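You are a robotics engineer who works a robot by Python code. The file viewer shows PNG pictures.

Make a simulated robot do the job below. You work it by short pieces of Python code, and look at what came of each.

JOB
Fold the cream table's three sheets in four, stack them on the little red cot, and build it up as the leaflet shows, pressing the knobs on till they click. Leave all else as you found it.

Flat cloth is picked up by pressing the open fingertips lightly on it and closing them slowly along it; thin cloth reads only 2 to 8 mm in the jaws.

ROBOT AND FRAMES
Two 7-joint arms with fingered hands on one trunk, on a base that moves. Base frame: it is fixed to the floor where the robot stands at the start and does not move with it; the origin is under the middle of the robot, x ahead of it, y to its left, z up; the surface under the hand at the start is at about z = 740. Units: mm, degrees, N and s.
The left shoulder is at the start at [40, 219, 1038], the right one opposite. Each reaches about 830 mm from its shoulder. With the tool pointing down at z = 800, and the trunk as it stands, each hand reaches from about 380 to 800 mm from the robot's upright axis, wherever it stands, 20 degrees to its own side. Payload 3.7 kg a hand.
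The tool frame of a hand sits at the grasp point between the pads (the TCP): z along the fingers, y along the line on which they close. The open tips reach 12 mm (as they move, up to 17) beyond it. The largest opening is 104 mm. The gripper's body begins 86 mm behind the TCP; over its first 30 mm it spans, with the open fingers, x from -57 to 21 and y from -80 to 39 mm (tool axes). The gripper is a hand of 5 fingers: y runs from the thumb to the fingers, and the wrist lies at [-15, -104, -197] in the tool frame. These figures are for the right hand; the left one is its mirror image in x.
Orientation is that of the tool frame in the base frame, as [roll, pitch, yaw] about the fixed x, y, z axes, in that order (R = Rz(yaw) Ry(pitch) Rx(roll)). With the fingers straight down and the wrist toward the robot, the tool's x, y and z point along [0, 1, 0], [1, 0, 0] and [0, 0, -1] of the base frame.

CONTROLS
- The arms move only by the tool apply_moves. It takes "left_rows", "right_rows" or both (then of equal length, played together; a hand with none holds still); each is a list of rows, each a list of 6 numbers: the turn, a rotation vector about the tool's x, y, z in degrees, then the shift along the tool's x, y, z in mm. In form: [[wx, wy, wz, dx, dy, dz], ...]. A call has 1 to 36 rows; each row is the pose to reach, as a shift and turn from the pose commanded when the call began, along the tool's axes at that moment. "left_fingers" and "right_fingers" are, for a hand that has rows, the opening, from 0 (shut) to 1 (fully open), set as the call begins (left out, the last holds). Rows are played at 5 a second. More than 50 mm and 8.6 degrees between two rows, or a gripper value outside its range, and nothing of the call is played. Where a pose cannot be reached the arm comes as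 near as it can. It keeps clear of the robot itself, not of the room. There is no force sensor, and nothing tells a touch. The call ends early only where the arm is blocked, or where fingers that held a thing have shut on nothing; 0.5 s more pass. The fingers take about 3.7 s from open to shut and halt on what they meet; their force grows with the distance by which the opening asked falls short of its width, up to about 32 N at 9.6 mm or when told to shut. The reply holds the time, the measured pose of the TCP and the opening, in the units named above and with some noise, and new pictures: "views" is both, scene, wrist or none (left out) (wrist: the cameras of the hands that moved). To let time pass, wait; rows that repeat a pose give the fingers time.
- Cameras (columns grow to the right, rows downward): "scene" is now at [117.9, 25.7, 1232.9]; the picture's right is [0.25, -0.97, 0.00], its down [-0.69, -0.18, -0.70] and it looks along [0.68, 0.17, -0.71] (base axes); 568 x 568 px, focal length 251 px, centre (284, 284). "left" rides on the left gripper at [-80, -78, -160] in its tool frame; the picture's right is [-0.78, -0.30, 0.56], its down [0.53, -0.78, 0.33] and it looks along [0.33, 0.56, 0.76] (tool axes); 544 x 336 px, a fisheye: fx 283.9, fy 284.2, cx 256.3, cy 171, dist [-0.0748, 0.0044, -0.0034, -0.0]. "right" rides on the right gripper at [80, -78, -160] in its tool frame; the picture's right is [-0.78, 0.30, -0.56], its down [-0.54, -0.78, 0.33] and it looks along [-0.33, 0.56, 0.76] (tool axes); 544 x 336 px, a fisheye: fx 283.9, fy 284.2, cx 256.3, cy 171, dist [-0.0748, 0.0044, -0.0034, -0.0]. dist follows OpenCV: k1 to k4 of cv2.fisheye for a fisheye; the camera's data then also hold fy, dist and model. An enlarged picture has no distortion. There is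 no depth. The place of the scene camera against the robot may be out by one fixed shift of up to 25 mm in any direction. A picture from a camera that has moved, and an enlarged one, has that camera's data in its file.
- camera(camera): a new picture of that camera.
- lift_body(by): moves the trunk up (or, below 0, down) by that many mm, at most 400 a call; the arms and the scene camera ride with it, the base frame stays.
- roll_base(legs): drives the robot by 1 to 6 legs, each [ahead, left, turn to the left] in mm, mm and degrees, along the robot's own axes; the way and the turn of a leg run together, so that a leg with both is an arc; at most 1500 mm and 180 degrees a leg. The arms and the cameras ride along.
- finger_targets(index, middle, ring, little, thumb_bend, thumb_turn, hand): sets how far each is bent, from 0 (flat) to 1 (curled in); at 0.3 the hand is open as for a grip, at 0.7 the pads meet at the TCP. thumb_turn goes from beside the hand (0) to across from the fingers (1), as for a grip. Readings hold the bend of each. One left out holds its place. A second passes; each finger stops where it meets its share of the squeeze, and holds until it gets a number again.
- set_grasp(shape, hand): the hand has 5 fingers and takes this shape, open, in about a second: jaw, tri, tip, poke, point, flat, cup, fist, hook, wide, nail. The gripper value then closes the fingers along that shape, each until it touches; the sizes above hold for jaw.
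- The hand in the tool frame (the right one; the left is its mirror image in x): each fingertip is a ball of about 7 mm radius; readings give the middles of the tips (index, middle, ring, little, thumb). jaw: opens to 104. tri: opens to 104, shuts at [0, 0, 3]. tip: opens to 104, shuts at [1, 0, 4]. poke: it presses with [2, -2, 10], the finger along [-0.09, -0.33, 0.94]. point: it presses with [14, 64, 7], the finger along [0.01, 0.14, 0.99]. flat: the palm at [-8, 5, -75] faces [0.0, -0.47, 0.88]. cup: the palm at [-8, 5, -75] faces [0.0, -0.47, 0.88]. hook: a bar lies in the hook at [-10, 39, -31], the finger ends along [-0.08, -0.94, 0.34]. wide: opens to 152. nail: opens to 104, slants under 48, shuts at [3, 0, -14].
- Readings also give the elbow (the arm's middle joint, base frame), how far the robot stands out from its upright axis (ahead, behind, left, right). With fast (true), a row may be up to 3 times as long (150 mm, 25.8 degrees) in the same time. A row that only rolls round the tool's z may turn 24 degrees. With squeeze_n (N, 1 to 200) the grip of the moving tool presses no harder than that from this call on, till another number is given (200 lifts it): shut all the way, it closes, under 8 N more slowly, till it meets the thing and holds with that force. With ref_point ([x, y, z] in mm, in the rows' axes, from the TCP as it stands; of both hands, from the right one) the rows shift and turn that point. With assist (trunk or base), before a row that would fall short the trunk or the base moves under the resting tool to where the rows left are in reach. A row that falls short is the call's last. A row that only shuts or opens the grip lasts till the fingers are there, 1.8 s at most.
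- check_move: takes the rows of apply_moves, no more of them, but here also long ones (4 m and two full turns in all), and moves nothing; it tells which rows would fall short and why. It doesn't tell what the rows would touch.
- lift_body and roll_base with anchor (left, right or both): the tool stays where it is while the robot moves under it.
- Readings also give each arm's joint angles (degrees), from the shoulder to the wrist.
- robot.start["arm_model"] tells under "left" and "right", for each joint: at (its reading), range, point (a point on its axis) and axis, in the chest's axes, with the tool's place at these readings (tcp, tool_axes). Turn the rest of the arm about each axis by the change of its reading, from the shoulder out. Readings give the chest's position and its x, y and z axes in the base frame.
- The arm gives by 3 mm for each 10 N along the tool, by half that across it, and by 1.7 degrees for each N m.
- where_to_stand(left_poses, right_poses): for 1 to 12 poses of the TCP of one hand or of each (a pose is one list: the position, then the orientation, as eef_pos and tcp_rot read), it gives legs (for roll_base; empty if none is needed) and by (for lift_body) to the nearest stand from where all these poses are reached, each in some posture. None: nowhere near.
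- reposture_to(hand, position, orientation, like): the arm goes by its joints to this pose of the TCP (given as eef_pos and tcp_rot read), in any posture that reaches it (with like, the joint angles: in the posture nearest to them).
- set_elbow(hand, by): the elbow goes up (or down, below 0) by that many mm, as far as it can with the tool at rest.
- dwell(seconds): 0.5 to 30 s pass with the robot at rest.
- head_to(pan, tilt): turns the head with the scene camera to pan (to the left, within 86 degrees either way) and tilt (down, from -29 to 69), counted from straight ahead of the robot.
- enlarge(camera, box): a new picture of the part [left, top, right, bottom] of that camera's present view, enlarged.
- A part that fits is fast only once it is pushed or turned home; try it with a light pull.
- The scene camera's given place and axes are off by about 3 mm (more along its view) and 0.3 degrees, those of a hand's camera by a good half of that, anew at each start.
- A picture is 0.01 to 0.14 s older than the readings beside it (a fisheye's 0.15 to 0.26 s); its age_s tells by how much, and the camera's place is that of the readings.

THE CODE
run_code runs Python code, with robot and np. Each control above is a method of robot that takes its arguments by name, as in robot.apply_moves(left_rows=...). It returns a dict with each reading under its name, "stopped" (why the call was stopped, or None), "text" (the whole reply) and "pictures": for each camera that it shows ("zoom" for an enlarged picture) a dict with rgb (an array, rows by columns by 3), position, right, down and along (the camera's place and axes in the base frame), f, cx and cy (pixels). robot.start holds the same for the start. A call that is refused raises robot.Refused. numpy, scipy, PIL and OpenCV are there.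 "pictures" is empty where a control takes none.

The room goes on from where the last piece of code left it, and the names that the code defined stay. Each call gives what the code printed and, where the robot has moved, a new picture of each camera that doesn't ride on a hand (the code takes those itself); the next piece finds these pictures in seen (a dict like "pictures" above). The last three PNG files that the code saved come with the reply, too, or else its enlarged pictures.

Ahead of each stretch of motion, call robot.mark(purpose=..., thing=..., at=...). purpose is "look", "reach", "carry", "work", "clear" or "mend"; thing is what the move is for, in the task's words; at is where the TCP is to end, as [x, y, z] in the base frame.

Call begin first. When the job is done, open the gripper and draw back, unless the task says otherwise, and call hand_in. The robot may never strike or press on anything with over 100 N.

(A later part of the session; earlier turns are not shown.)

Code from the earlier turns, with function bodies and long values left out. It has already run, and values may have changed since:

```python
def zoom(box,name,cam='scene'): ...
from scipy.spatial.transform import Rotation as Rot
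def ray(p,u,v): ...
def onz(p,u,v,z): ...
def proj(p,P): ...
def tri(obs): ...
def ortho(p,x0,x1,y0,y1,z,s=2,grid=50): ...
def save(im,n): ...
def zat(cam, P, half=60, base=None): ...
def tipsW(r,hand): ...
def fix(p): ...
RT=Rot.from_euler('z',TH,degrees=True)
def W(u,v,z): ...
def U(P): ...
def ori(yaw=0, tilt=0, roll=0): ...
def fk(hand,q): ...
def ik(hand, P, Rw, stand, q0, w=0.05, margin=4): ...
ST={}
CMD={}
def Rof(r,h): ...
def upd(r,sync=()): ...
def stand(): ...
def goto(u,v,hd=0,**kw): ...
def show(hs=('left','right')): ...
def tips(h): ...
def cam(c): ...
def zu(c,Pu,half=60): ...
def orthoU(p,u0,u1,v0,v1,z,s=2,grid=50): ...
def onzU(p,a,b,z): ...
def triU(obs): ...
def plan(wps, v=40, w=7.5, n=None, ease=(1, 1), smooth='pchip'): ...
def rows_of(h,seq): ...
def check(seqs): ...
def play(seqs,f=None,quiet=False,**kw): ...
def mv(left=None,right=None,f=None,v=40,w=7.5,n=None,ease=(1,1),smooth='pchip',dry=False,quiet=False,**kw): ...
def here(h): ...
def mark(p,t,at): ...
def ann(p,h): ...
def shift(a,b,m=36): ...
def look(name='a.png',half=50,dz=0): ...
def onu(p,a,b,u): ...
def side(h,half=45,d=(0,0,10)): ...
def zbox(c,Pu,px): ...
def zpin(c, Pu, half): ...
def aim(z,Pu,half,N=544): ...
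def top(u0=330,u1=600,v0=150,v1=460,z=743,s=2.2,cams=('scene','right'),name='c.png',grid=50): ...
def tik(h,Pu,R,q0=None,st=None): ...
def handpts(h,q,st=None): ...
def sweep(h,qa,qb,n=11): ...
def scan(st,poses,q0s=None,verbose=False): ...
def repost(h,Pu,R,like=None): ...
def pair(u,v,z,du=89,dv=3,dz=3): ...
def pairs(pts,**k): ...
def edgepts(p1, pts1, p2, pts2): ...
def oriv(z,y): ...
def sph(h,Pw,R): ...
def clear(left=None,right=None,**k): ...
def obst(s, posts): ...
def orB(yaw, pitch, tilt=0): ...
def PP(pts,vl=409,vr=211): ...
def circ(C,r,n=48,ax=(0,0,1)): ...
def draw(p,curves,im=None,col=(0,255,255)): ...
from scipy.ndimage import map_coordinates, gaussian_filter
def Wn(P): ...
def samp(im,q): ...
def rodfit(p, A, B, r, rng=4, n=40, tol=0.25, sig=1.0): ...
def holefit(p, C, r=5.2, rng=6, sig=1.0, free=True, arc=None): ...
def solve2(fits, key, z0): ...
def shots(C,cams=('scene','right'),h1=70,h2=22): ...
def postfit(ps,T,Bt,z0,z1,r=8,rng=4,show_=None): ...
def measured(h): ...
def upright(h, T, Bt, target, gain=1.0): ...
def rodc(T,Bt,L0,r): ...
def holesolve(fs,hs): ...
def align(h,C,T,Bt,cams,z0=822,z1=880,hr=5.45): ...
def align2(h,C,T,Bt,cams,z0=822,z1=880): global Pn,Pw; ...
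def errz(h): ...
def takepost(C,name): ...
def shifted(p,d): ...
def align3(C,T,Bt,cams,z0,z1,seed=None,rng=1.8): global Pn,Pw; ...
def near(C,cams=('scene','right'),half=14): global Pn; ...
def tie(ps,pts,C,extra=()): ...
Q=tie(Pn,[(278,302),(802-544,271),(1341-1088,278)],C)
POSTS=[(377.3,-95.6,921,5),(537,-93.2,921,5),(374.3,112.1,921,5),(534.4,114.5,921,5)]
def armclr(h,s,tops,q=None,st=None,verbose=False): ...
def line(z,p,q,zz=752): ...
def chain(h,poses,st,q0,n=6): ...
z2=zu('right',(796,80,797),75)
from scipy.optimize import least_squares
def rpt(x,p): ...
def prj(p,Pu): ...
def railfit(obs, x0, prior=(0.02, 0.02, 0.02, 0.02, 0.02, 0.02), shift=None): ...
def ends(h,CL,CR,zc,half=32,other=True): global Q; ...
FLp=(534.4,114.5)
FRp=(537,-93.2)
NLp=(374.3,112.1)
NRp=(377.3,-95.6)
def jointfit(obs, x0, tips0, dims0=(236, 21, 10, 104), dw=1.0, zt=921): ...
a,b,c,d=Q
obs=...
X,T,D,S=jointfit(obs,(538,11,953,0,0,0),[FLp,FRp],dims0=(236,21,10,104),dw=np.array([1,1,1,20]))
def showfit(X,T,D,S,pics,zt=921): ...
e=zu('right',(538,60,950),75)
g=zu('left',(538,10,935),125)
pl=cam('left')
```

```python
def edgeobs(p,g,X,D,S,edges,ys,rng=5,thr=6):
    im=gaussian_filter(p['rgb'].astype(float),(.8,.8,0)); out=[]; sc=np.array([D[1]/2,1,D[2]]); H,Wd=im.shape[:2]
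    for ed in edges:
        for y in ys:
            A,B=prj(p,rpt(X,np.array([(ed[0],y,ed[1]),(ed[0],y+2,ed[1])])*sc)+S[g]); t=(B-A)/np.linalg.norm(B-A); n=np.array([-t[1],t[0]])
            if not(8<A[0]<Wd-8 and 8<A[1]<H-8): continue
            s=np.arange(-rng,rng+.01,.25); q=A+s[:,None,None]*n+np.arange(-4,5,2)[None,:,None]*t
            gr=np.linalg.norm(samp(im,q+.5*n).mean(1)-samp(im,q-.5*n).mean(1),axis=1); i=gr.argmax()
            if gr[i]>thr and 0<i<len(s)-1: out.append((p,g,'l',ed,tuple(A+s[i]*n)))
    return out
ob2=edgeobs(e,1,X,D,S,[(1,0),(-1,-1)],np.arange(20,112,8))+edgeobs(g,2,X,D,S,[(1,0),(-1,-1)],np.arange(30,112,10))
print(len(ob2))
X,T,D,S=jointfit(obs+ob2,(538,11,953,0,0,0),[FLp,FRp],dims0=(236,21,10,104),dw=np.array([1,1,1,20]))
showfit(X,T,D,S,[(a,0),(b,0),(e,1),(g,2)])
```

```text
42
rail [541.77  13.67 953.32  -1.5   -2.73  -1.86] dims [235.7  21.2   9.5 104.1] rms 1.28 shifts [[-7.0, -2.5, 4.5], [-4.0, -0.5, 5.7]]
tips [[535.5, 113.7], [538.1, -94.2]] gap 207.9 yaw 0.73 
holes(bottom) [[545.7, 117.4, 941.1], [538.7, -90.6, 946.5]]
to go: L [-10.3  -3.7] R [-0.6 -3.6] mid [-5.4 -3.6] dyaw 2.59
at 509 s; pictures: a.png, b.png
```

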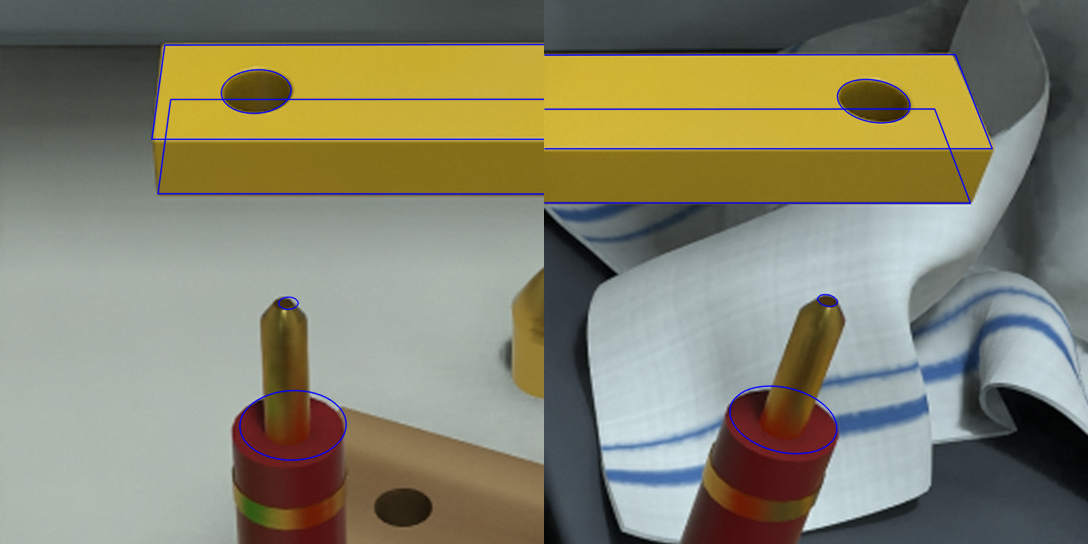

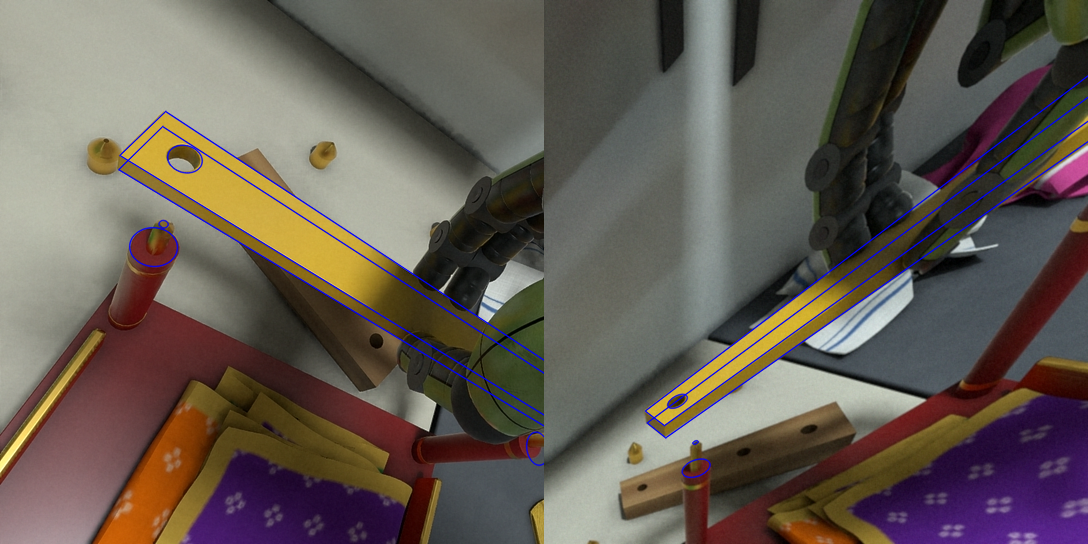

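```python
def raydir(p,xy):
    return np.array([(xy[0]-p['cx'])/p['f'],(xy[1]-p['cy'])/p['f'],1])@np.array([p['right'],p['down'],p['along']])
def railmove(h,X,T,ztop,gain=1.0,level=1.0):
    # the hand pose that brings the rail's holes over the tips, with its top at ztop
    d=T[0]-T[1]; yaw=np.degrees(np.arctan2(-d[0],d[1]))
    Rn=Rot.from_euler('xyz',X[3:6],degrees=True); Rt=Rot.from_euler('xyz',[X[3]*(1-level),X[4]*(1-level),yaw],degrees=True)
    dR=Rt*Rn.inv(); dRw=RT*dR*RT.inv()
    P=here(h)+np.r_[(T.mean(0)-X[:2])*gain,ztop-X[2]]
    return tuple(P),dRw*CMD[h][1]
Pg,Rg=railmove('right',X,T,934.5)
print(np.round(Pg,1),(ori(0,0).inv()*Rg).as_rotvec(degrees=True).round(2))
mark('carry','gold rail onto the far posts',Pg)
mv(right=[(Pg,Rg)],v=8,w=2)
ends('right',FLp,FRp,922,32)
```

```text
[531.1   7.6 935.5] [-0.59  1.41 -2.69]
right tcp [531.2   7.8 935.6] err [0.1 0.2 0.1] 0.2 w 21.4 q [ 126.   34. -114.  114.   78.  -65.   81.] elb [ 311. -283. 1189.]
t 510.8 stopped None chest [  45.6  101.6 1036.4]
at 511 s; pictures: scene, a.png, b.png
```

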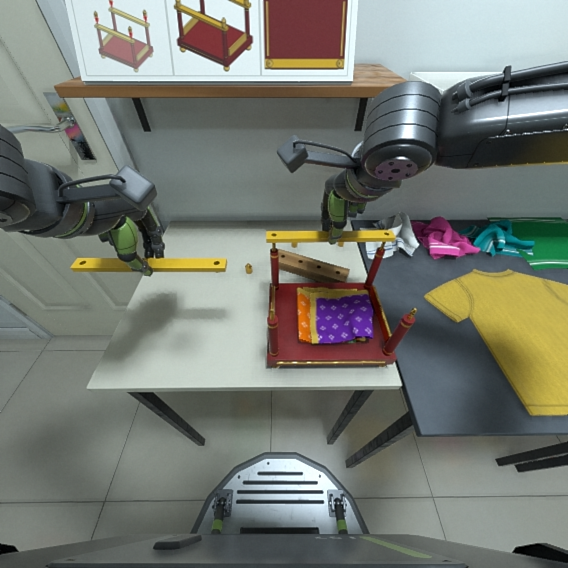

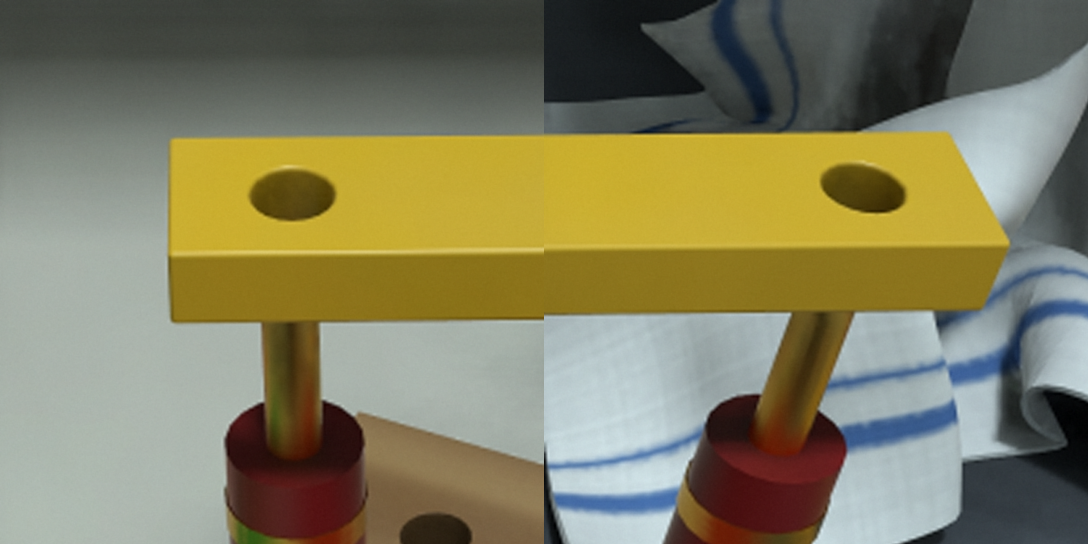

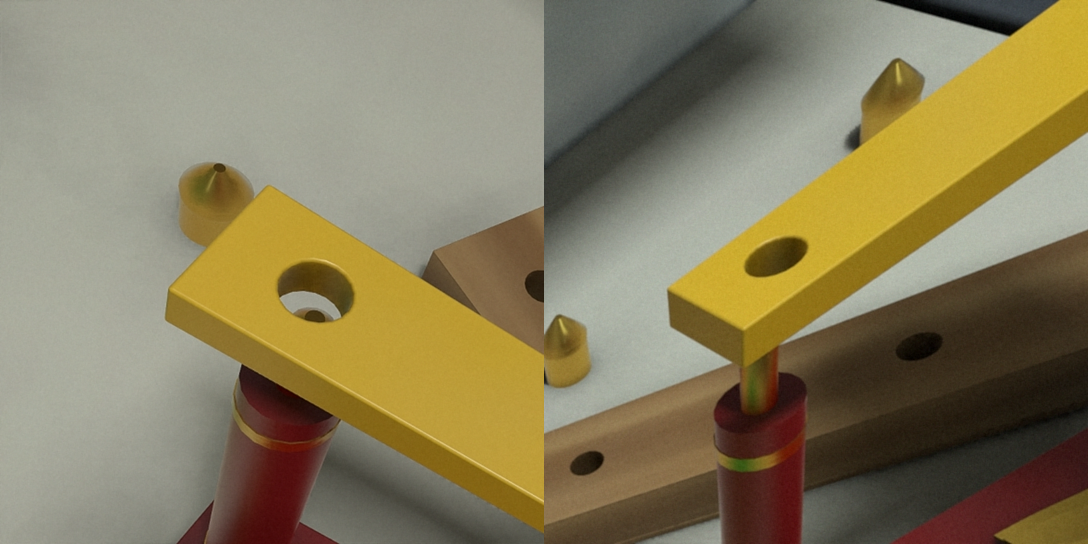

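```python
a2,b2,c2,d2=Q
obs=[(a,0,'tip',0,(283,301)),(b,0,'tip',1,(827-544,300)),(d,2,'tip',0,(753-544,336)),(c2,1,'tip',0,(315,316)),
(a2,0,'hole',1,(293,193)),(a2,0,'c',(1,1,0),(171,139)),(a2,0,'c',(-1,1,0),(168,255)),(a2,0,'c',(-1,1,-1),(171,322)),
(b2,0,'hole',-1,(864-544,186)),(b2,0,'c',(1,-1,0),(949-544,131)),(b2,0,'c',(-1,-1,0),(1009-544,242)),(b2,0,'c',(-1,-1,-1),(984-544,309)),
(c2,1,'hole',1,(316,290)),(c2,1,'c',(1,1,0),(269,185)),(c2,1,'c',(-1,1,0),(169,289)),(c2,1,'c',(-1,1,-1),(166,319)),(c2,1,'l',(1,0),(543,355)),(c2,1,'l',(-1,-1),(543,536)),
(d2,2,'hole',1,(776-544,256)),(d2,2,'c',(1,1,0),(667-544,289)),(d2,2,'c',(-1,1,0),(743-544,331)),(d2,2,'c',(-1,1,-1),(745-544,367)),(d2,2,'c',(1,1,-1),(670-544,326)),(d2,2,'l',(1,0),(1061-544,0)),(d2,2,'l',(-1,-1),(1087-544,125))]
kw=dict(dims0=(236,21.2,9.5,104),dw=np.array([1,1,1,20]))
X,T,D,S=jointfit(obs,(536,10,934,0,0,0),[FLp,FRp],**kw)
e=zu('right',(536,60,932),75); g=zu('left',(538,10,925),125)
ob2=edgeobs(e,1,X,D,S,[(1,0),(-1,-1)],np.arange(20,112,8))+edgeobs(g,2,X,D,S,[(1,0),(-1,-1)],np.arange(30,100,10))
X,T,D,S=jointfit(obs+ob2,X,[FLp,FRp],**kw)
```

```text
rail [536.8    9.49 934.18   0.58   0.97   1.94] dims [236.1  22.    9.4 104.1] rms 1.87 shifts [[-4.2, -0.9, -2.1], [1.2, -3.4, 0.1]]
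tips [[536.1, 113.9], [538.1, -94.2]] gap 208.1 yaw 0.56 
holes(bottom) [[533.1, 113.6, 925.8], [540.1, -94.4, 923.7]]
to go: L [2.9 0.3] R [-2.   0.2] mid [0.5 0.3] dyaw -1.37
rail [536.81   9.39 934.18   0.71   0.85   2.13] dims [236.3  22.    9.4 104.1] rms 1.53 shifts [[-3.9, -0.9, -2.2], [1.3, -3.2, 0.0]]
tips [[535.9, 113.9], [538.1, -94.2]] gap 208.1 yaw 0.62 
holes(bottom) [[532.8, 113.5, 926.1], [540.5, -94.5, 923.5]]
to go: L [3.  0.4] R [-2.4  0.3] mid [0.3 0.4] dyaw -1.5
at 511 s; pictures: 1677_zoom.png, 1679_zoom.png
```

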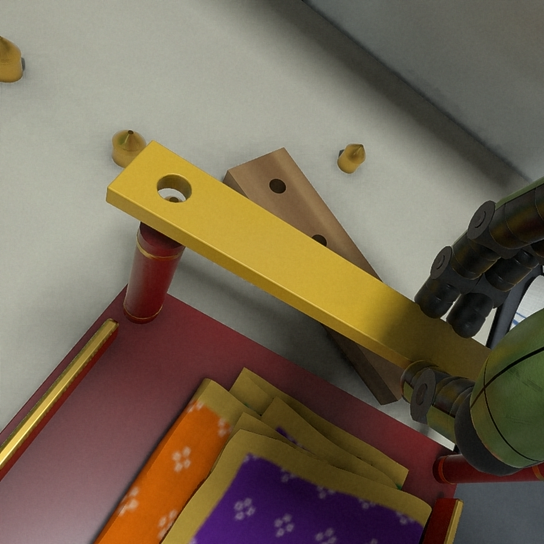

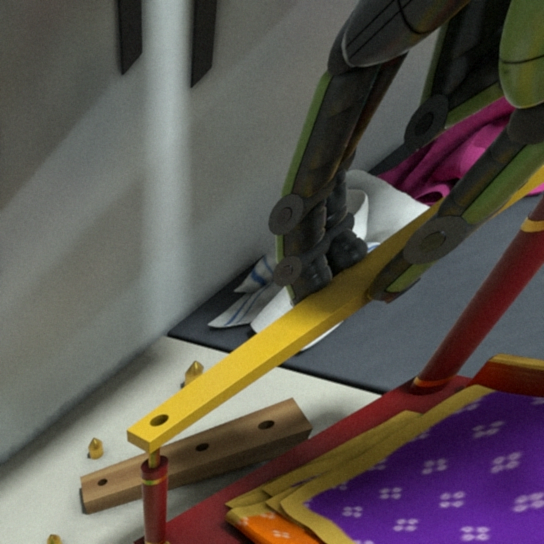

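```python
for k in ('scene','right'):
    ps=[cam(k) for i in range(4)]
    for p in ps: print(k,np.round(p['position'],2),np.round(p['along'],4),np.round(p['right'],4))
for p in (a,b,a2,b2,c2,e): print(np.round(p['position'],2),np.round(p['along'],4),np.round(p['right'],4),p['f'],p['cx'],p['cy'])
```

```text
scene [ 148.37  111.91 1217.33] [ 0.6628  0.0786 -0.7447] [ 0.1183 -0.993   0.0005]
scene [ 148.37  111.91 1217.33] [ 0.6628  0.0786 -0.7447] [ 0.1183 -0.993   0.0005]
scene [ 148.37  111.91 1217.33] [ 0.6628  0.0786 -0.7447] [ 0.1183 -0.993   0.0005]
scene [ 148.37  111.91 1217.33] [ 0.6628  0.0786 -0.7447] [ 0.1183 -0.993   0.0005]
right [ 436.   130.8 1096. ] [ 0.6106 -0.2189 -0.7611] [ 0.4124 -0.7326  0.5415]
right [ 436.   130.8 1096. ] [ 0.6106 -0.2189 -0.7611] [ 0.4124 -0.7326  0.5415]
right [ 436.   130.8 1096. ] [ 0.6106 -0.2189 -0.7611] [ 0.4124 -0.7326  0.5415]
right [ 436.   130.8 1096. ] [ 0.6106 -0.2189 -0.7611] [ 0.4124 -0.7326  0.5415]
[ 148.27  111.11 1217.43] [ 0.6629  0.079  -0.7445] [ 0.1181 -0.993  -0.0002] 3245.7 419.5 864.9
[ 148.27  111.11 1217.43] [ 0.6629  0.079  -0.7445] [ 0.1181 -0.993  -0.0002] 3173.6 -984.5 858.3
[ 148.37  111.91 1217.33] [ 0.6628  0.0786 -0.7447] [ 0.1183 -0.993   0.0005] 4022.8 452.0 980.0
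[ 148.37  111.91 1217.33] [ 0.6628  0.0786 -0.7447] [ 0.1183 -0.993   0.0005] 3967.0 -1301.7 978.2
[ 436.   130.8 1096. ] [ 0.6106 -0.2189 -0.7611] [ 0.4124 -0.7326  0.5415] 1116.0 918.8 433.6
[ 436.   130.8 1096. ] [ 0.6106 -0.2189 -0.7611] [ 0.4124 -0.7326  0.5415] 506.9 448.2 252.9
at 511 s; pictures: none, as the robot has not moved
```

```python
def nrm(p,xy): return np.array([(xy[0]-p['cx'])/p['f'],(xy[1]-p['cy'])/p['f']])
for nm,p,pts in (('lift',z2,[(785-544,180),(766-544,139),(725-544,179)]),('955',c,[(359,191),(324,107),(243,187)]),('935',c2,[(316,290),(269,185),(169,289)])):
    print(nm,[nrm(p,x).round(4).tolist() for x in pts])
print(ST['right_fingertips'])
# residuals by picture
for p,g_,k,a_,xy in obs:
    sc=np.array([D[1]/2,D[0]/2,D[2]])
    if k=='l': continue
    P=np.r_[T[a_],921] if k=='tip' else rpt(X,(0,a_*D[3],0)) if k=='hole' else rpt(X,np.array(a_)*sc)
    print(g_,k,a_,(prj(p,P+S[g_])[0]-xy).round(1))
```

```text
lift [[-0.5456, -0.1315], [-0.5884, -0.2237], [-0.6805, -0.1338]]
955 [[-0.5315, -0.1413], [-0.5707, -0.2355], [-0.6615, -0.1458]]
935 [[-0.5401, -0.1287], [-0.5823, -0.2228], [-0.6719, -0.1296]]
[[7.0, 17.6, 3.6], [-8.3, 17.3, 2.4], [-24.3, -5.9, -64.5], [-36.2, -4.7, -69.8], [0.3, -12.9, 2.3]]
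0 tip 0 [3.8 0. ]
0 tip 1 [-0.  0.]
2 tip 0 [-7.   1.4]
1 tip 0 [-1.   2.7]
0 hole 1 [-0.3  2.2]
0 c (1, 1, 0) [-0.5  0.1]
0 c (-1, 1, 0) [-0.2  0.6]
0 c (-1, 1, -1) [0.1 0.5]
0 hole -1 [-3.   0.2]
0 c (1, -1, 0) [-0.4 -1.2]
0 c (-1, -1, 0) [1.6 0.1]
0 c (-1, -1, -1) [-0.5 -1.7]
1 hole 1 [1.2 0.8]
1 c (1, 1, 0) [ 2.1 -1.5]
1 c (-1, 1, 0) [-0.  -2.6]
1 c (-1, 1, -1) [-0.5 -2. ]
2 hole 1 [ 0.2 -0.6]
2 c (1, 1, 0) [ 0.6 -2.2]
2 c (-1, 1, 0) [-0.2 -2.3]
2 c (-1, 1, -1) [-1.1 -0.3]
2 c (1, 1, -1) [ 1.2 -2.3]
at 511 s; pictures: none, as the robot has not moved
```

```python
Pg,Rg=railmove('right',X,T,931.5,level=0.7)
print(np.round(Pg,1))
mv(right=[(Pg,Rg)],n=2)
ends('right',FLp,FRp,920,32)
```

```text
[531.3   8.  932.8]
right tcp [531.3   9.  933. ] err [-0.   1.   0.2] 0.2 w 21.4 q [ 126.   34. -114.  114.   77.  -66.   84.] elb [ 313. -278. 1190.]
t 511.5 stopped None chest [  45.6  101.8 1036.4]
at 511 s; pictures: scene, a.png, b.png
```

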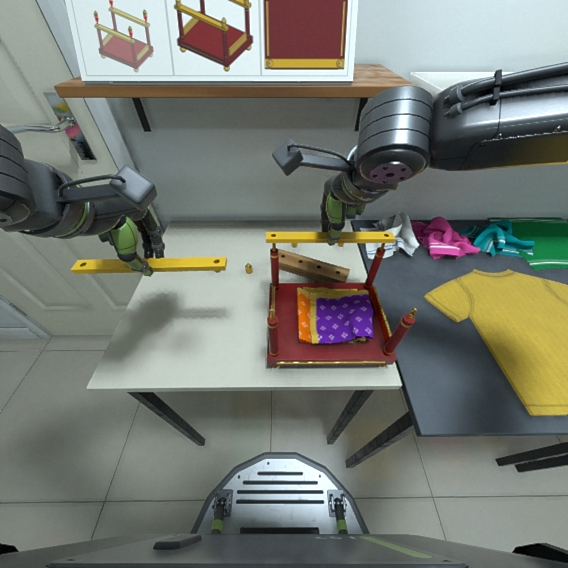

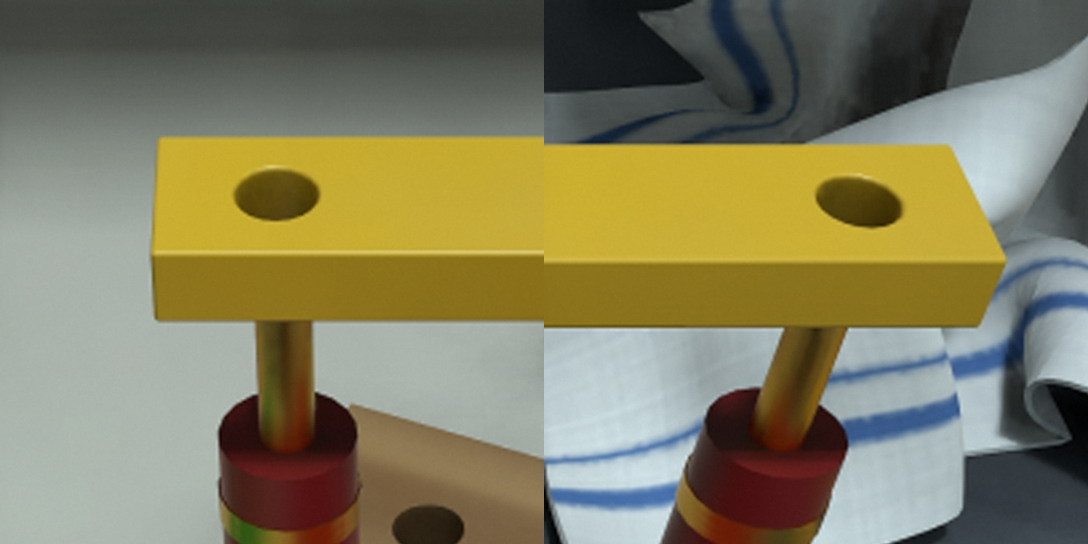

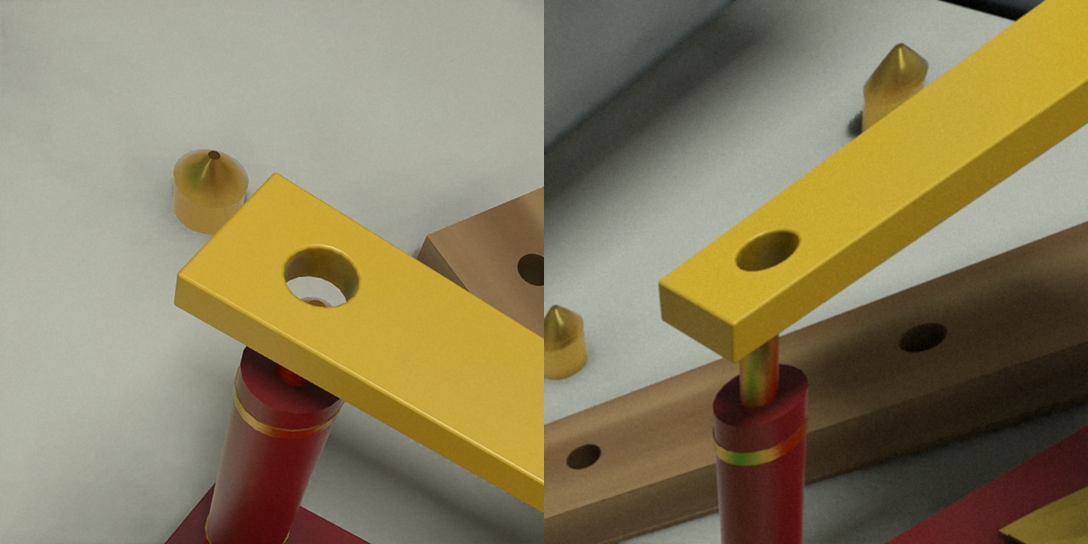

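```python
P=here('right'); mv(right=[((P[0],P[1]-0.3,P[2]-10),None)],v=4)
ends('right',FLp,FRp,915,32)
```

```text
right tcp [531.3   8.2 923. ] err [-0.   0.5  0.2] 0.1 w 21.4 q [ 124.   34. -115.  115.   75.  -66.   85.] elb [ 316. -278. 1186.]
t 512.9 stopped None chest [  45.6  101.7 1036.4]
at 513 s; pictures: scene, a.png, b.png
```

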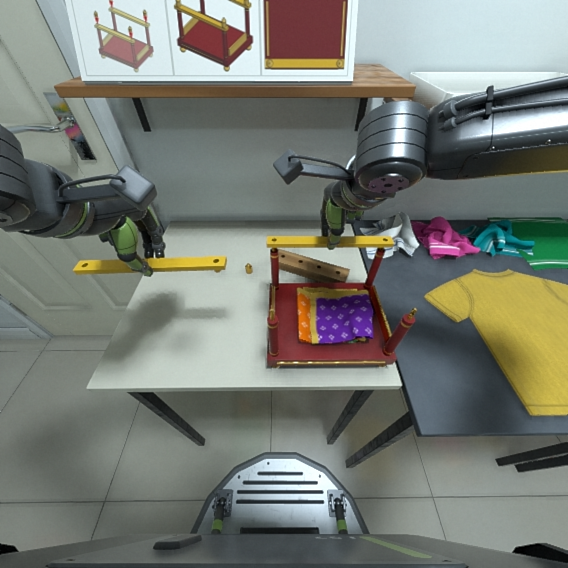

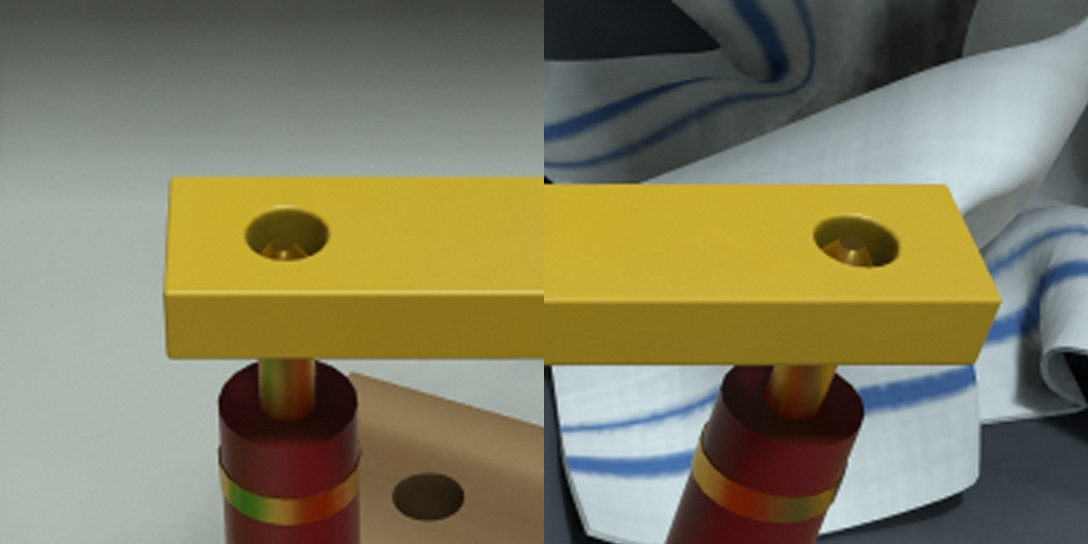

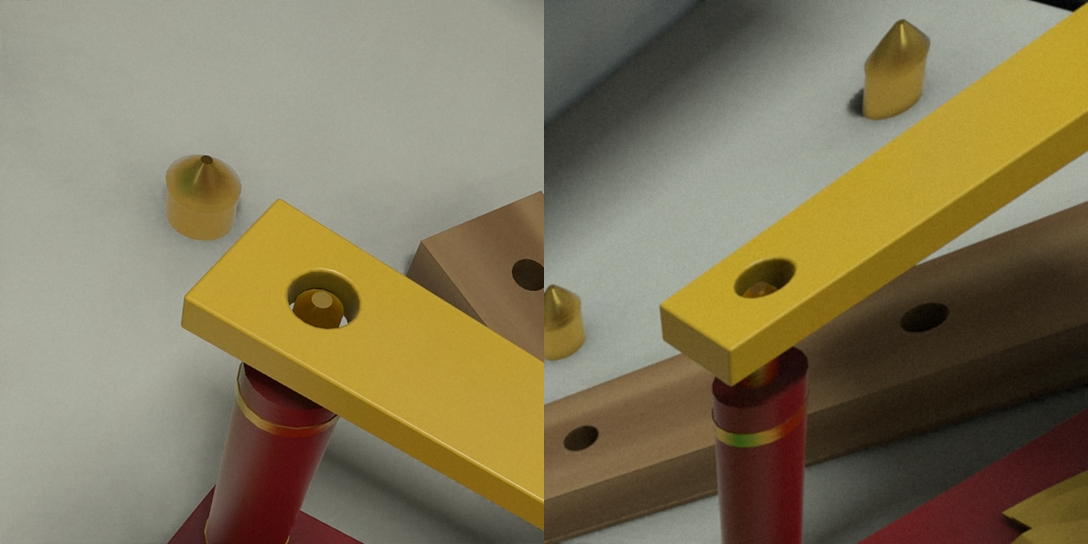

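```python
P=here('right'); mv(right=[((P[0],P[1],P[2]-15),None)],v=6)
ends('right',FLp,FRp,905,32,other=False)
z1=zu('left',(450,240,947),75); z3=zu('scene',(450,302,947),135)
save(np.hstack([Q[2]['rgb'],z1['rgb']]),'b.png'); save(z3['rgb'],'c.png'); print(ST['left_fingertips'],ST['left_gripper_width'])
```

```text
right tcp [531.    8.8 908.1] err [-0.2  1.1  0.3] 0.0 w 21.4 q [ 123.   33. -116.  116.   72.  -65.   86.] elb [ 320. -278. 1179.]
t 514.4 stopped None chest [  45.6  101.7 1036.4]
[[-9.0, 12.8, 3.7], [8.9, 13.4, 3.7], [24.6, -5.6, -63.0], [35.3, -6.4, -68.3], [-0.1, -20.5, 4.0]] 14.3
at 514 s; pictures: scene, a.png, b.png, c.png
```

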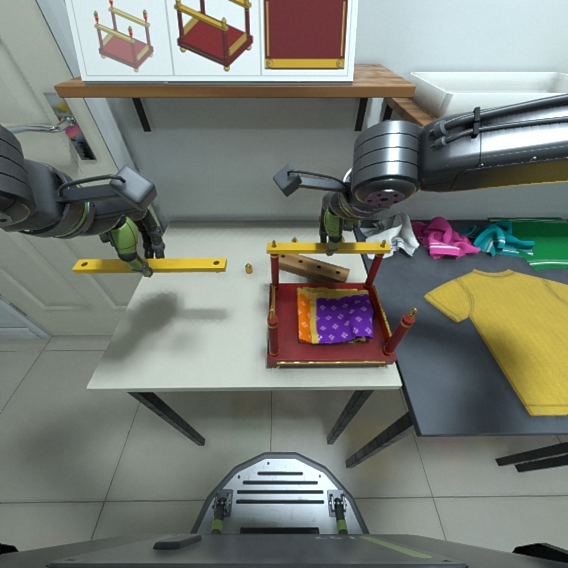

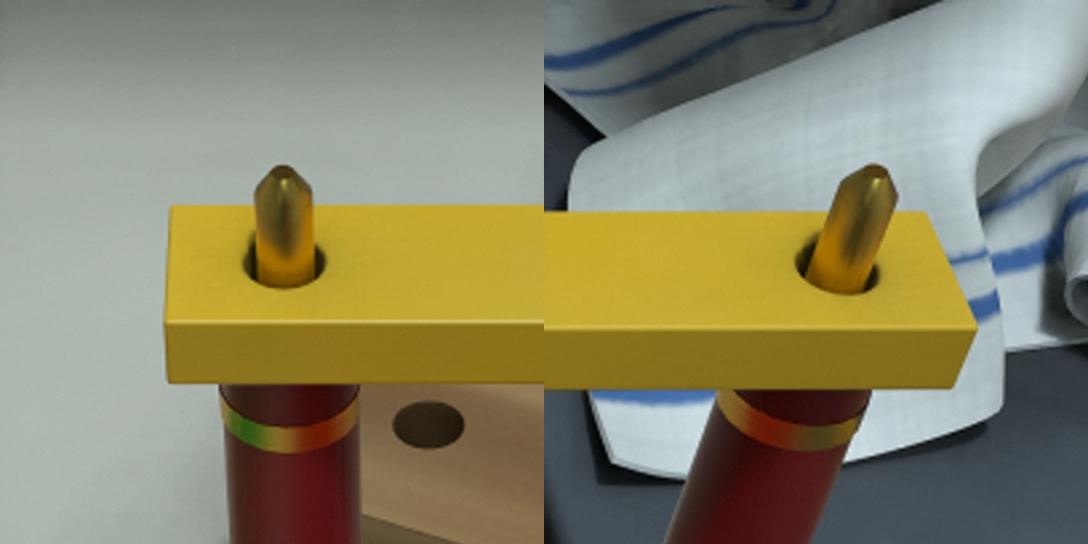

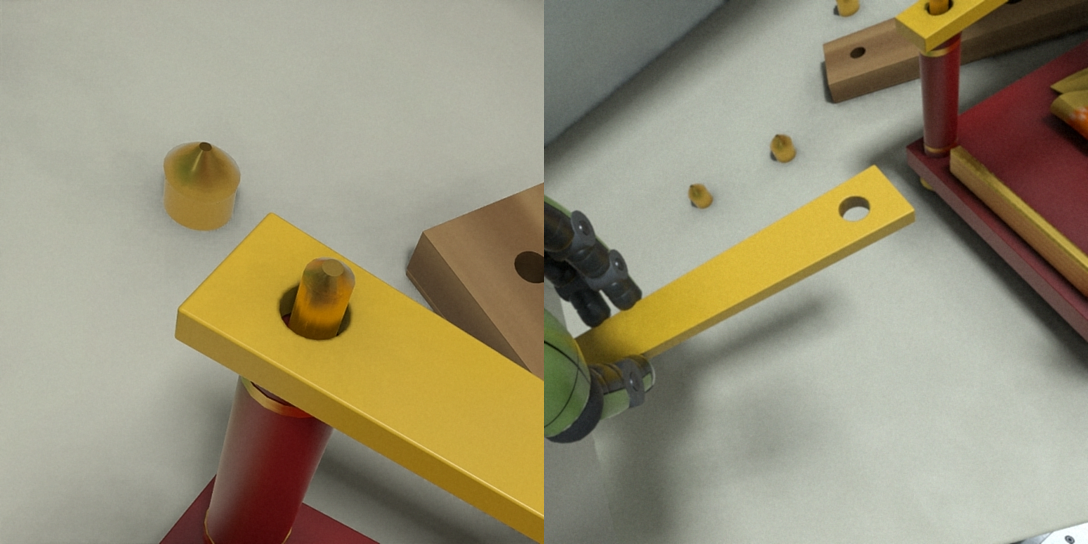

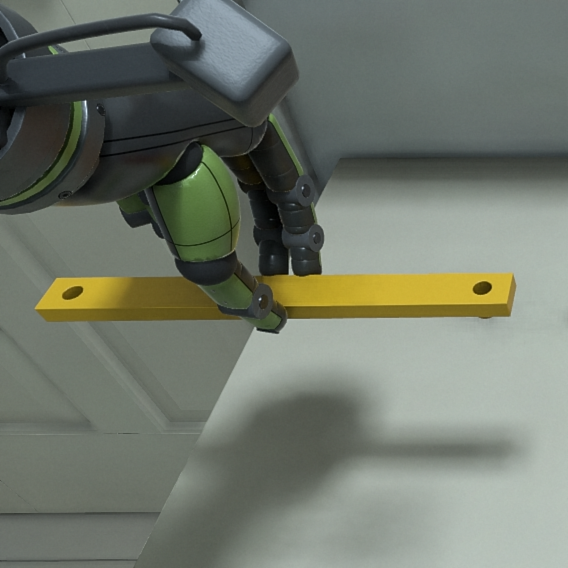

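```python
tn=[zu('scene',(*NLp,912),26),zu('scene',(*NRp,912),26)]
save(np.hstack([p['rgb'][:544,:544] for p in tn]),'a.png')
RAILF=[(536+0.01*(10-v),v,908,11) for v in np.arange(-108,129,12)]
OBS=POSTS+RAILF
qR=np.array(ST['right_joint angles'])
for K in [(744,-69),(742,73)]:
  for yaw in (-25,0,20,40):
    o=ori(yaw); path=[((535,6,942),ori(2,0)),((630,(K[1]+6)/2,900),ori(yaw/2)),((K[0]-8,K[1],815),o),((K[0],K[1],757),o)]
    s=plan({'right':path}); print(K,yaw); armclr('right',s,OBS)
```

```text
(744, -69) -25
right arm [119, 140, 119, 101, 86, 77, 76, 80, 61, 36, 21, 15] q [  94.   13. -121.   50.   75.  -55.   76.] err 0.0 elbow [ 398. -171. 1047.] wrist [643. -38. 954.]
(744, -69) 0
right arm [119, 140, 119, 101, 86, 77, 75, 79, 60, 36, 23, 17] q [  93.   20. -117.   54.   81.  -41.   46.] err 0.0 elbow [ 389. -209. 1043.] wrist [640. -84. 954.]
(744, -69) 20
right arm [119, 140, 119, 101, 84, 75, 77, 85, 68, 45, 30, 25] q [  88.   23. -108.   49.   96.  -39.    8.] err 0.0 elbow [ 385. -222. 1023.] wrist [ 651. -119.  954.]
(744, -69) 40
right arm [119, 140, 119, 99, 83, 78, 85, 94, 73, 50, 36, 31] q [ 83.  19. -95.  34. 112. -48. -34.] err 0.0 elbow [ 389. -203.  999.] wrist [ 674. -148.  954.]
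(742, 73) -25
right arm [119, 140, 119, 101, 86, 78, 76, 80, 60, 33, 16, 9] q [  88.  -11. -119.   25.   79.  -60.   72.] err 0.0 elbow [ 392.  -40. 1014.] wrist [641. 104. 954.]
(742, 73) 0
right arm [119, 140, 119, 101, 87, 78, 77, 80, 62, 36, 20, 14] q [  90.    0. -115.   41.   80.  -47.   53.] err 0.0 elbow [ 402. -101. 1029.] wrist [638.  58. 954.]
(742, 73) 20
right arm [119, 140, 119, 101, 87, 80, 81, 85, 60, 34, 18, 12] q [  88.    4. -108.   40.   90.  -41.   22.] err 0.0 elbow [ 402. -122. 1018.] wrist [649.  23. 954.]
(742, 73) 40
right arm [119, 140, 119, 101, 88, 83, 88, 75, 49, 27, 12, 6] q [ 83.   2. -96.  26. 105. -46. -21.] err 0.0 elbow [ 400. -108.  997.] wrist [672.  -6. 954.]
at 514 s; pictures: a.png
```

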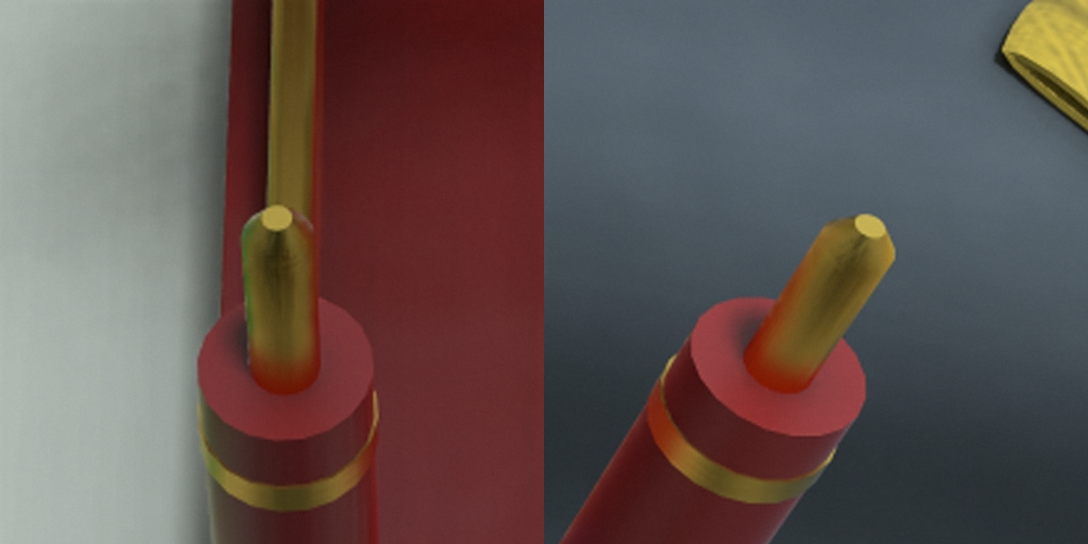

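```python
tipsN=[onzU(tn[0],276,218,921),onzU(tn[1],869-544,226,921)]; print(np.round(tipsN,1))
oLn=ori(-0.5,2.5)
Rp=[((533,7,945),ori(2,0)),((630,-30,905),ori(8)),((730,-69,825),ori(15))]
Lp=[((440,270,952),ori(1.5,3.3)),((400,130,953),ori(.5,3)),((376,9,950),oLn)]
s=clear(Lp,Rp,v=32); obst(s,OBS); armclr('right',s,OBS); armclr('left',s,OBS)
print(mv(left=Lp,right=Rp,v=32,dry=True)['stopped'])
```

```text
[[375.6 112.2 921. ]
 [377.7 -95.9 921. ]]
hand-hand [110, 99, 88, 95, 103, 101, 100, 106, 119, 138, 156, 169, 173]
left posts [174, 163, 134, 105, 77, 52, 29, 19, 31, 52, 71, 84, 88] shelf 169
right posts [-14, 5, 11, 10, 16, 27, 38, 50, 60, 75, 88, 87, 88] shelf 16
right arm [117, 136, 141, 131, 117, 103, 91, 81, 74, 73, 78, 75, 73] q [  98.   27. -111.   60.   91.  -44.   23.] err 0.0 elbow [ 376. -242. 1072.] wrist [ 633. -110. 1022.]
left arm [211, 202, 183, 167, 153, 143, 137, 136, 138, 144, 151, 156, 158] q [116.  -1. -87. 115.  79. -98. 114.] err 0.0 elbow [ 368.  297. 1176.] wrist [ 263.   25. 1143.]
13 rows
every row is in reach
left fingertips at the last pose, as now bent (base frame): [[387.0, 46.0, 946.0], [386.0, 64.0, 946.0], [361.0, 77.0, 1012.0], [359.0, 88.0, 1017.0], [353.0, 51.0, 945.0]]
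right fingertips at the last pose, as now bent (base frame): [[747.0, 29.0, 822.0], [752.0, 14.0, 823.0], [738.0, -9.0, 890.0], [742.0, -20.0, 895.0], [720.0, 11.0, 823.0]]
None
at 514 s; pictures: scene
```

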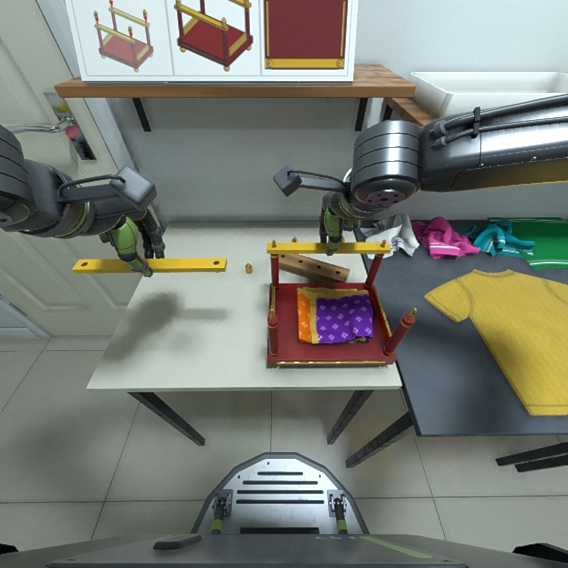

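```python
mark('clear','far gold rail',(533,7,948))
mv(right=[(tuple(here('right')),None)],n=1,f=37,quiet=True)
Rp=[((532,7.5,948),ori(2,0)),((625,-30,912),ori(8)),((730,-69,825),ori(15))]
mark('carry','gold rail to the near posts',(376,9,950))
mv(left=Lp,right=Rp,v=30)
ends('left',NLp,NRp,925,40,other=False)
```

```text
left tcp [376.2  10.1 949.7] err [ 0.2  1.1 -0.3] 0.2 w 16.3 q [116.  -0. -86. 116.  79. -99. 115.] elb [ 369.  299. 1176.]
right tcp [730.6 -68.2 825.3] err [0.6 0.8 0.3] 0.2 w 36.1 q [  99.   27. -111.   61.   91.  -44.   24.] elb [ 374. -244. 1074.]
t 519.7 stopped None chest [  46.7   99.7 1036.8]
at 520 s; pictures: scene, a.png, b.png
```

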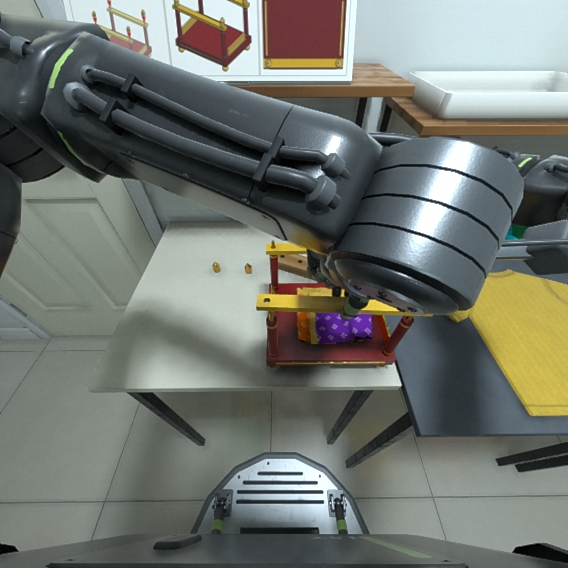

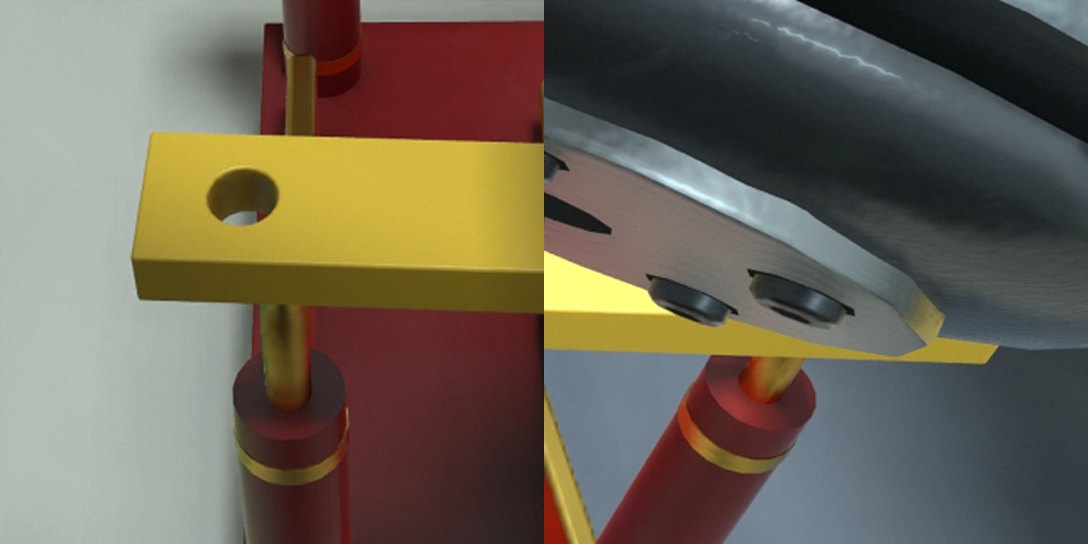

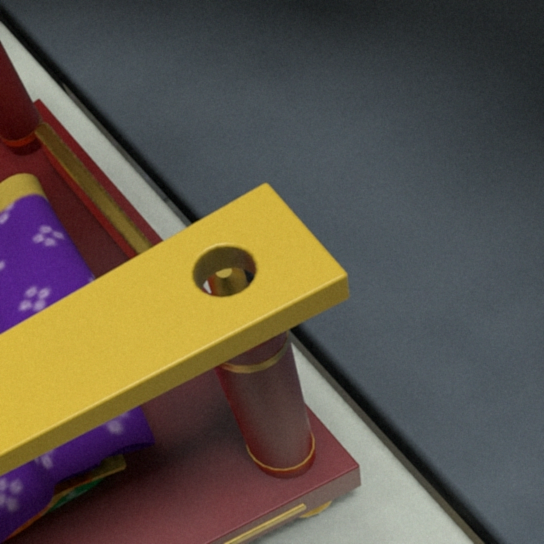

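```python
a,b,c=Q
c0=[onzU(tn[0],286,367,897),onzU(tn[1],779-544,366,897)]
c1=[onzU(a,289,392,897),onzU(b,760-544,391,897)]
print(np.round(c0,1),np.round(c1,1))
dsh=np.mean(np.array(c1)-np.array(c0),0); print(dsh.round(1))
tnS=[shifted(p,dsh) for p in tn]
tob=[(tnS[0],0,'tip',0,(276,218)),(tnS[1],0,'tip',1,(869-544,226))]
obs=tob+[(a,0,'hole',1,(242,196)),(a,0,'c',(1,1,0),(151,132)),(a,0,'c',(-1,1,0),(132,258)),(a,0,'c',(-1,1,-1),(139,299)),(a,0,'l',(1,0),(543,143)),(a,0,'l',(-1,-1),(543,312)),
(b,0,'c',(-1,-1,-1),(986-544,364)),(b,0,'l',(-1,-1),(1,349)),(b,0,'l',(-1,0),(1,310)),
(c,1,'tip',1,(225,273)),(c,1,'hole',-1,(225,270)),(c,1,'c',(1,-1,0),(266,183)),(c,1,'c',(-1,-1,0),(348,274)),(c,1,'c',(-1,-1,-1),(349,298)),(c,1,'l',(1,0),(0,334)),(c,1,'l',(-1,-1),(0,476))]
X,T,D,S=jointfit(obs,(374,9,947,0,0,0),[NLp,NRp],**kw)
e=zu('left',(376,-45,945),75)
ob2=edgeobs(e,1,X,D,S,[(1,0),(-1,-1)],-np.arange(20,112,8))
X,T,D,S=jointfit(obs+ob2,X,[NLp,NRp],**kw)
showfit(X,T,D,S,[(a,0),(b,0),(c,1),(e,1)])
```

```text
[[375.4 112.1 897. ]
 [377.6 -96.  897. ]] [[375.5 112.2 897. ]
 [376.7 -95.5 897. ]]
[-0.4  0.3  0. ]
rail [368.62  12.44 948.02   0.07  -0.57  -2.16] dims [235.1  21.4   9.4 104. ] rms 0.47 shifts [[2.3, -2.8, 2.2]]
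tips [[375.2, 112.5], [377.2, -95.5]] gap 208.1 yaw 0.54 
holes(bottom) [[372.6, 116.4, 938.8], [364.8, -91.5, 938.5]]
to go: L [ 2.6 -3.9] R [12.4 -4. ] mid [ 7.5 -3.9] dyaw 2.71
rail [368.79  12.5  947.83  -0.06  -0.59  -2.25] dims [235.2  21.5   9.4 104. ] rms 0.45 shifts [[2.1, -2.8, 2.6]]
tips [[375.2, 112.5], [377.2, -95.5]] gap 208.1 yaw 0.54 
holes(bottom) [[373.0, 116.4, 938.4], [364.8, -91.5, 938.6]]
to go: L [ 2.3 -3.9] R [12.4 -4. ] mid [ 7.3 -4. ] dyaw 2.79
at 520 s; pictures: a.png, b.png
```

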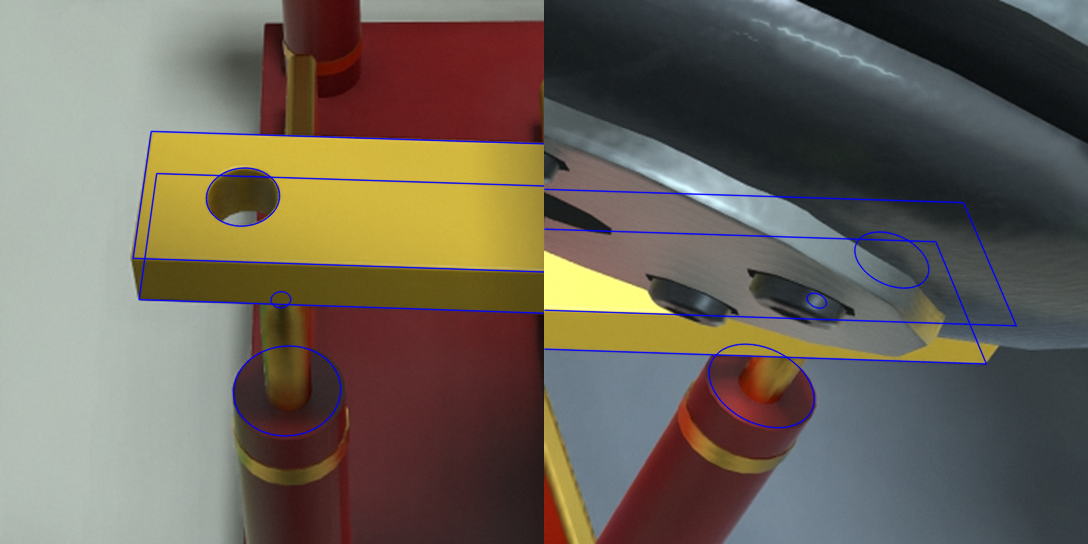

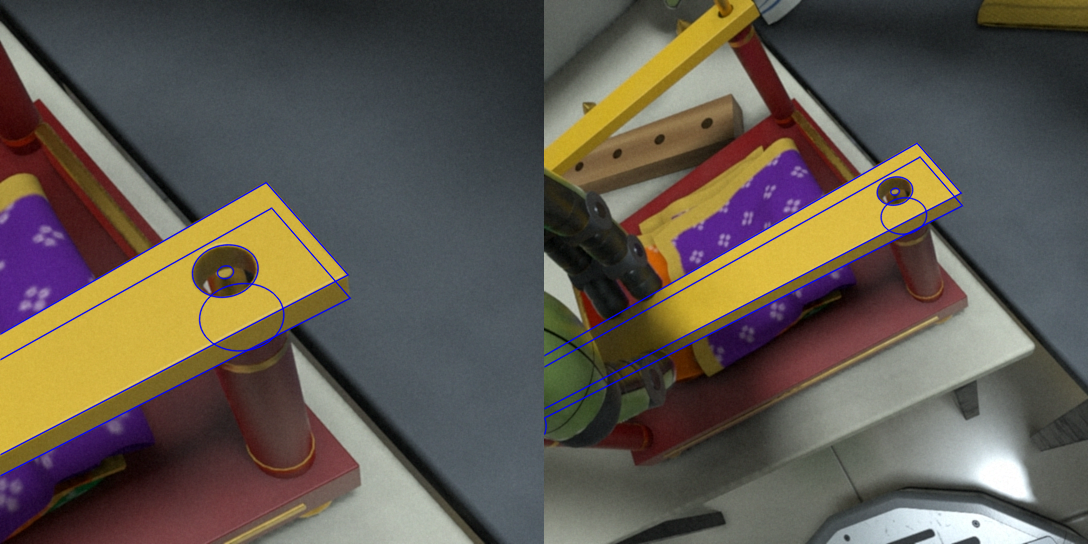

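```python
Pg,Rg=railmove('left',X,T,934)
print(np.round(Pg,1))
mark('carry','gold rail onto the near posts',Pg)
mv(left=[(Pg,Rg)],v=8,w=2)
ends('left',NLp,NRp,918,34,other=False)
```

```text
[383.4   5.  936.2]
left tcp [383.5   6.2 935.5] err [ 0.1  1.1 -0.7] 0.4 w 16.3 q [118.  -2. -91. 114.  80. -95. 117.] elb [ 364.  291. 1184.]
t 521.1 stopped None chest [  46.6   99.6 1037.2]
at 521 s; pictures: scene, a.png, b.png
```

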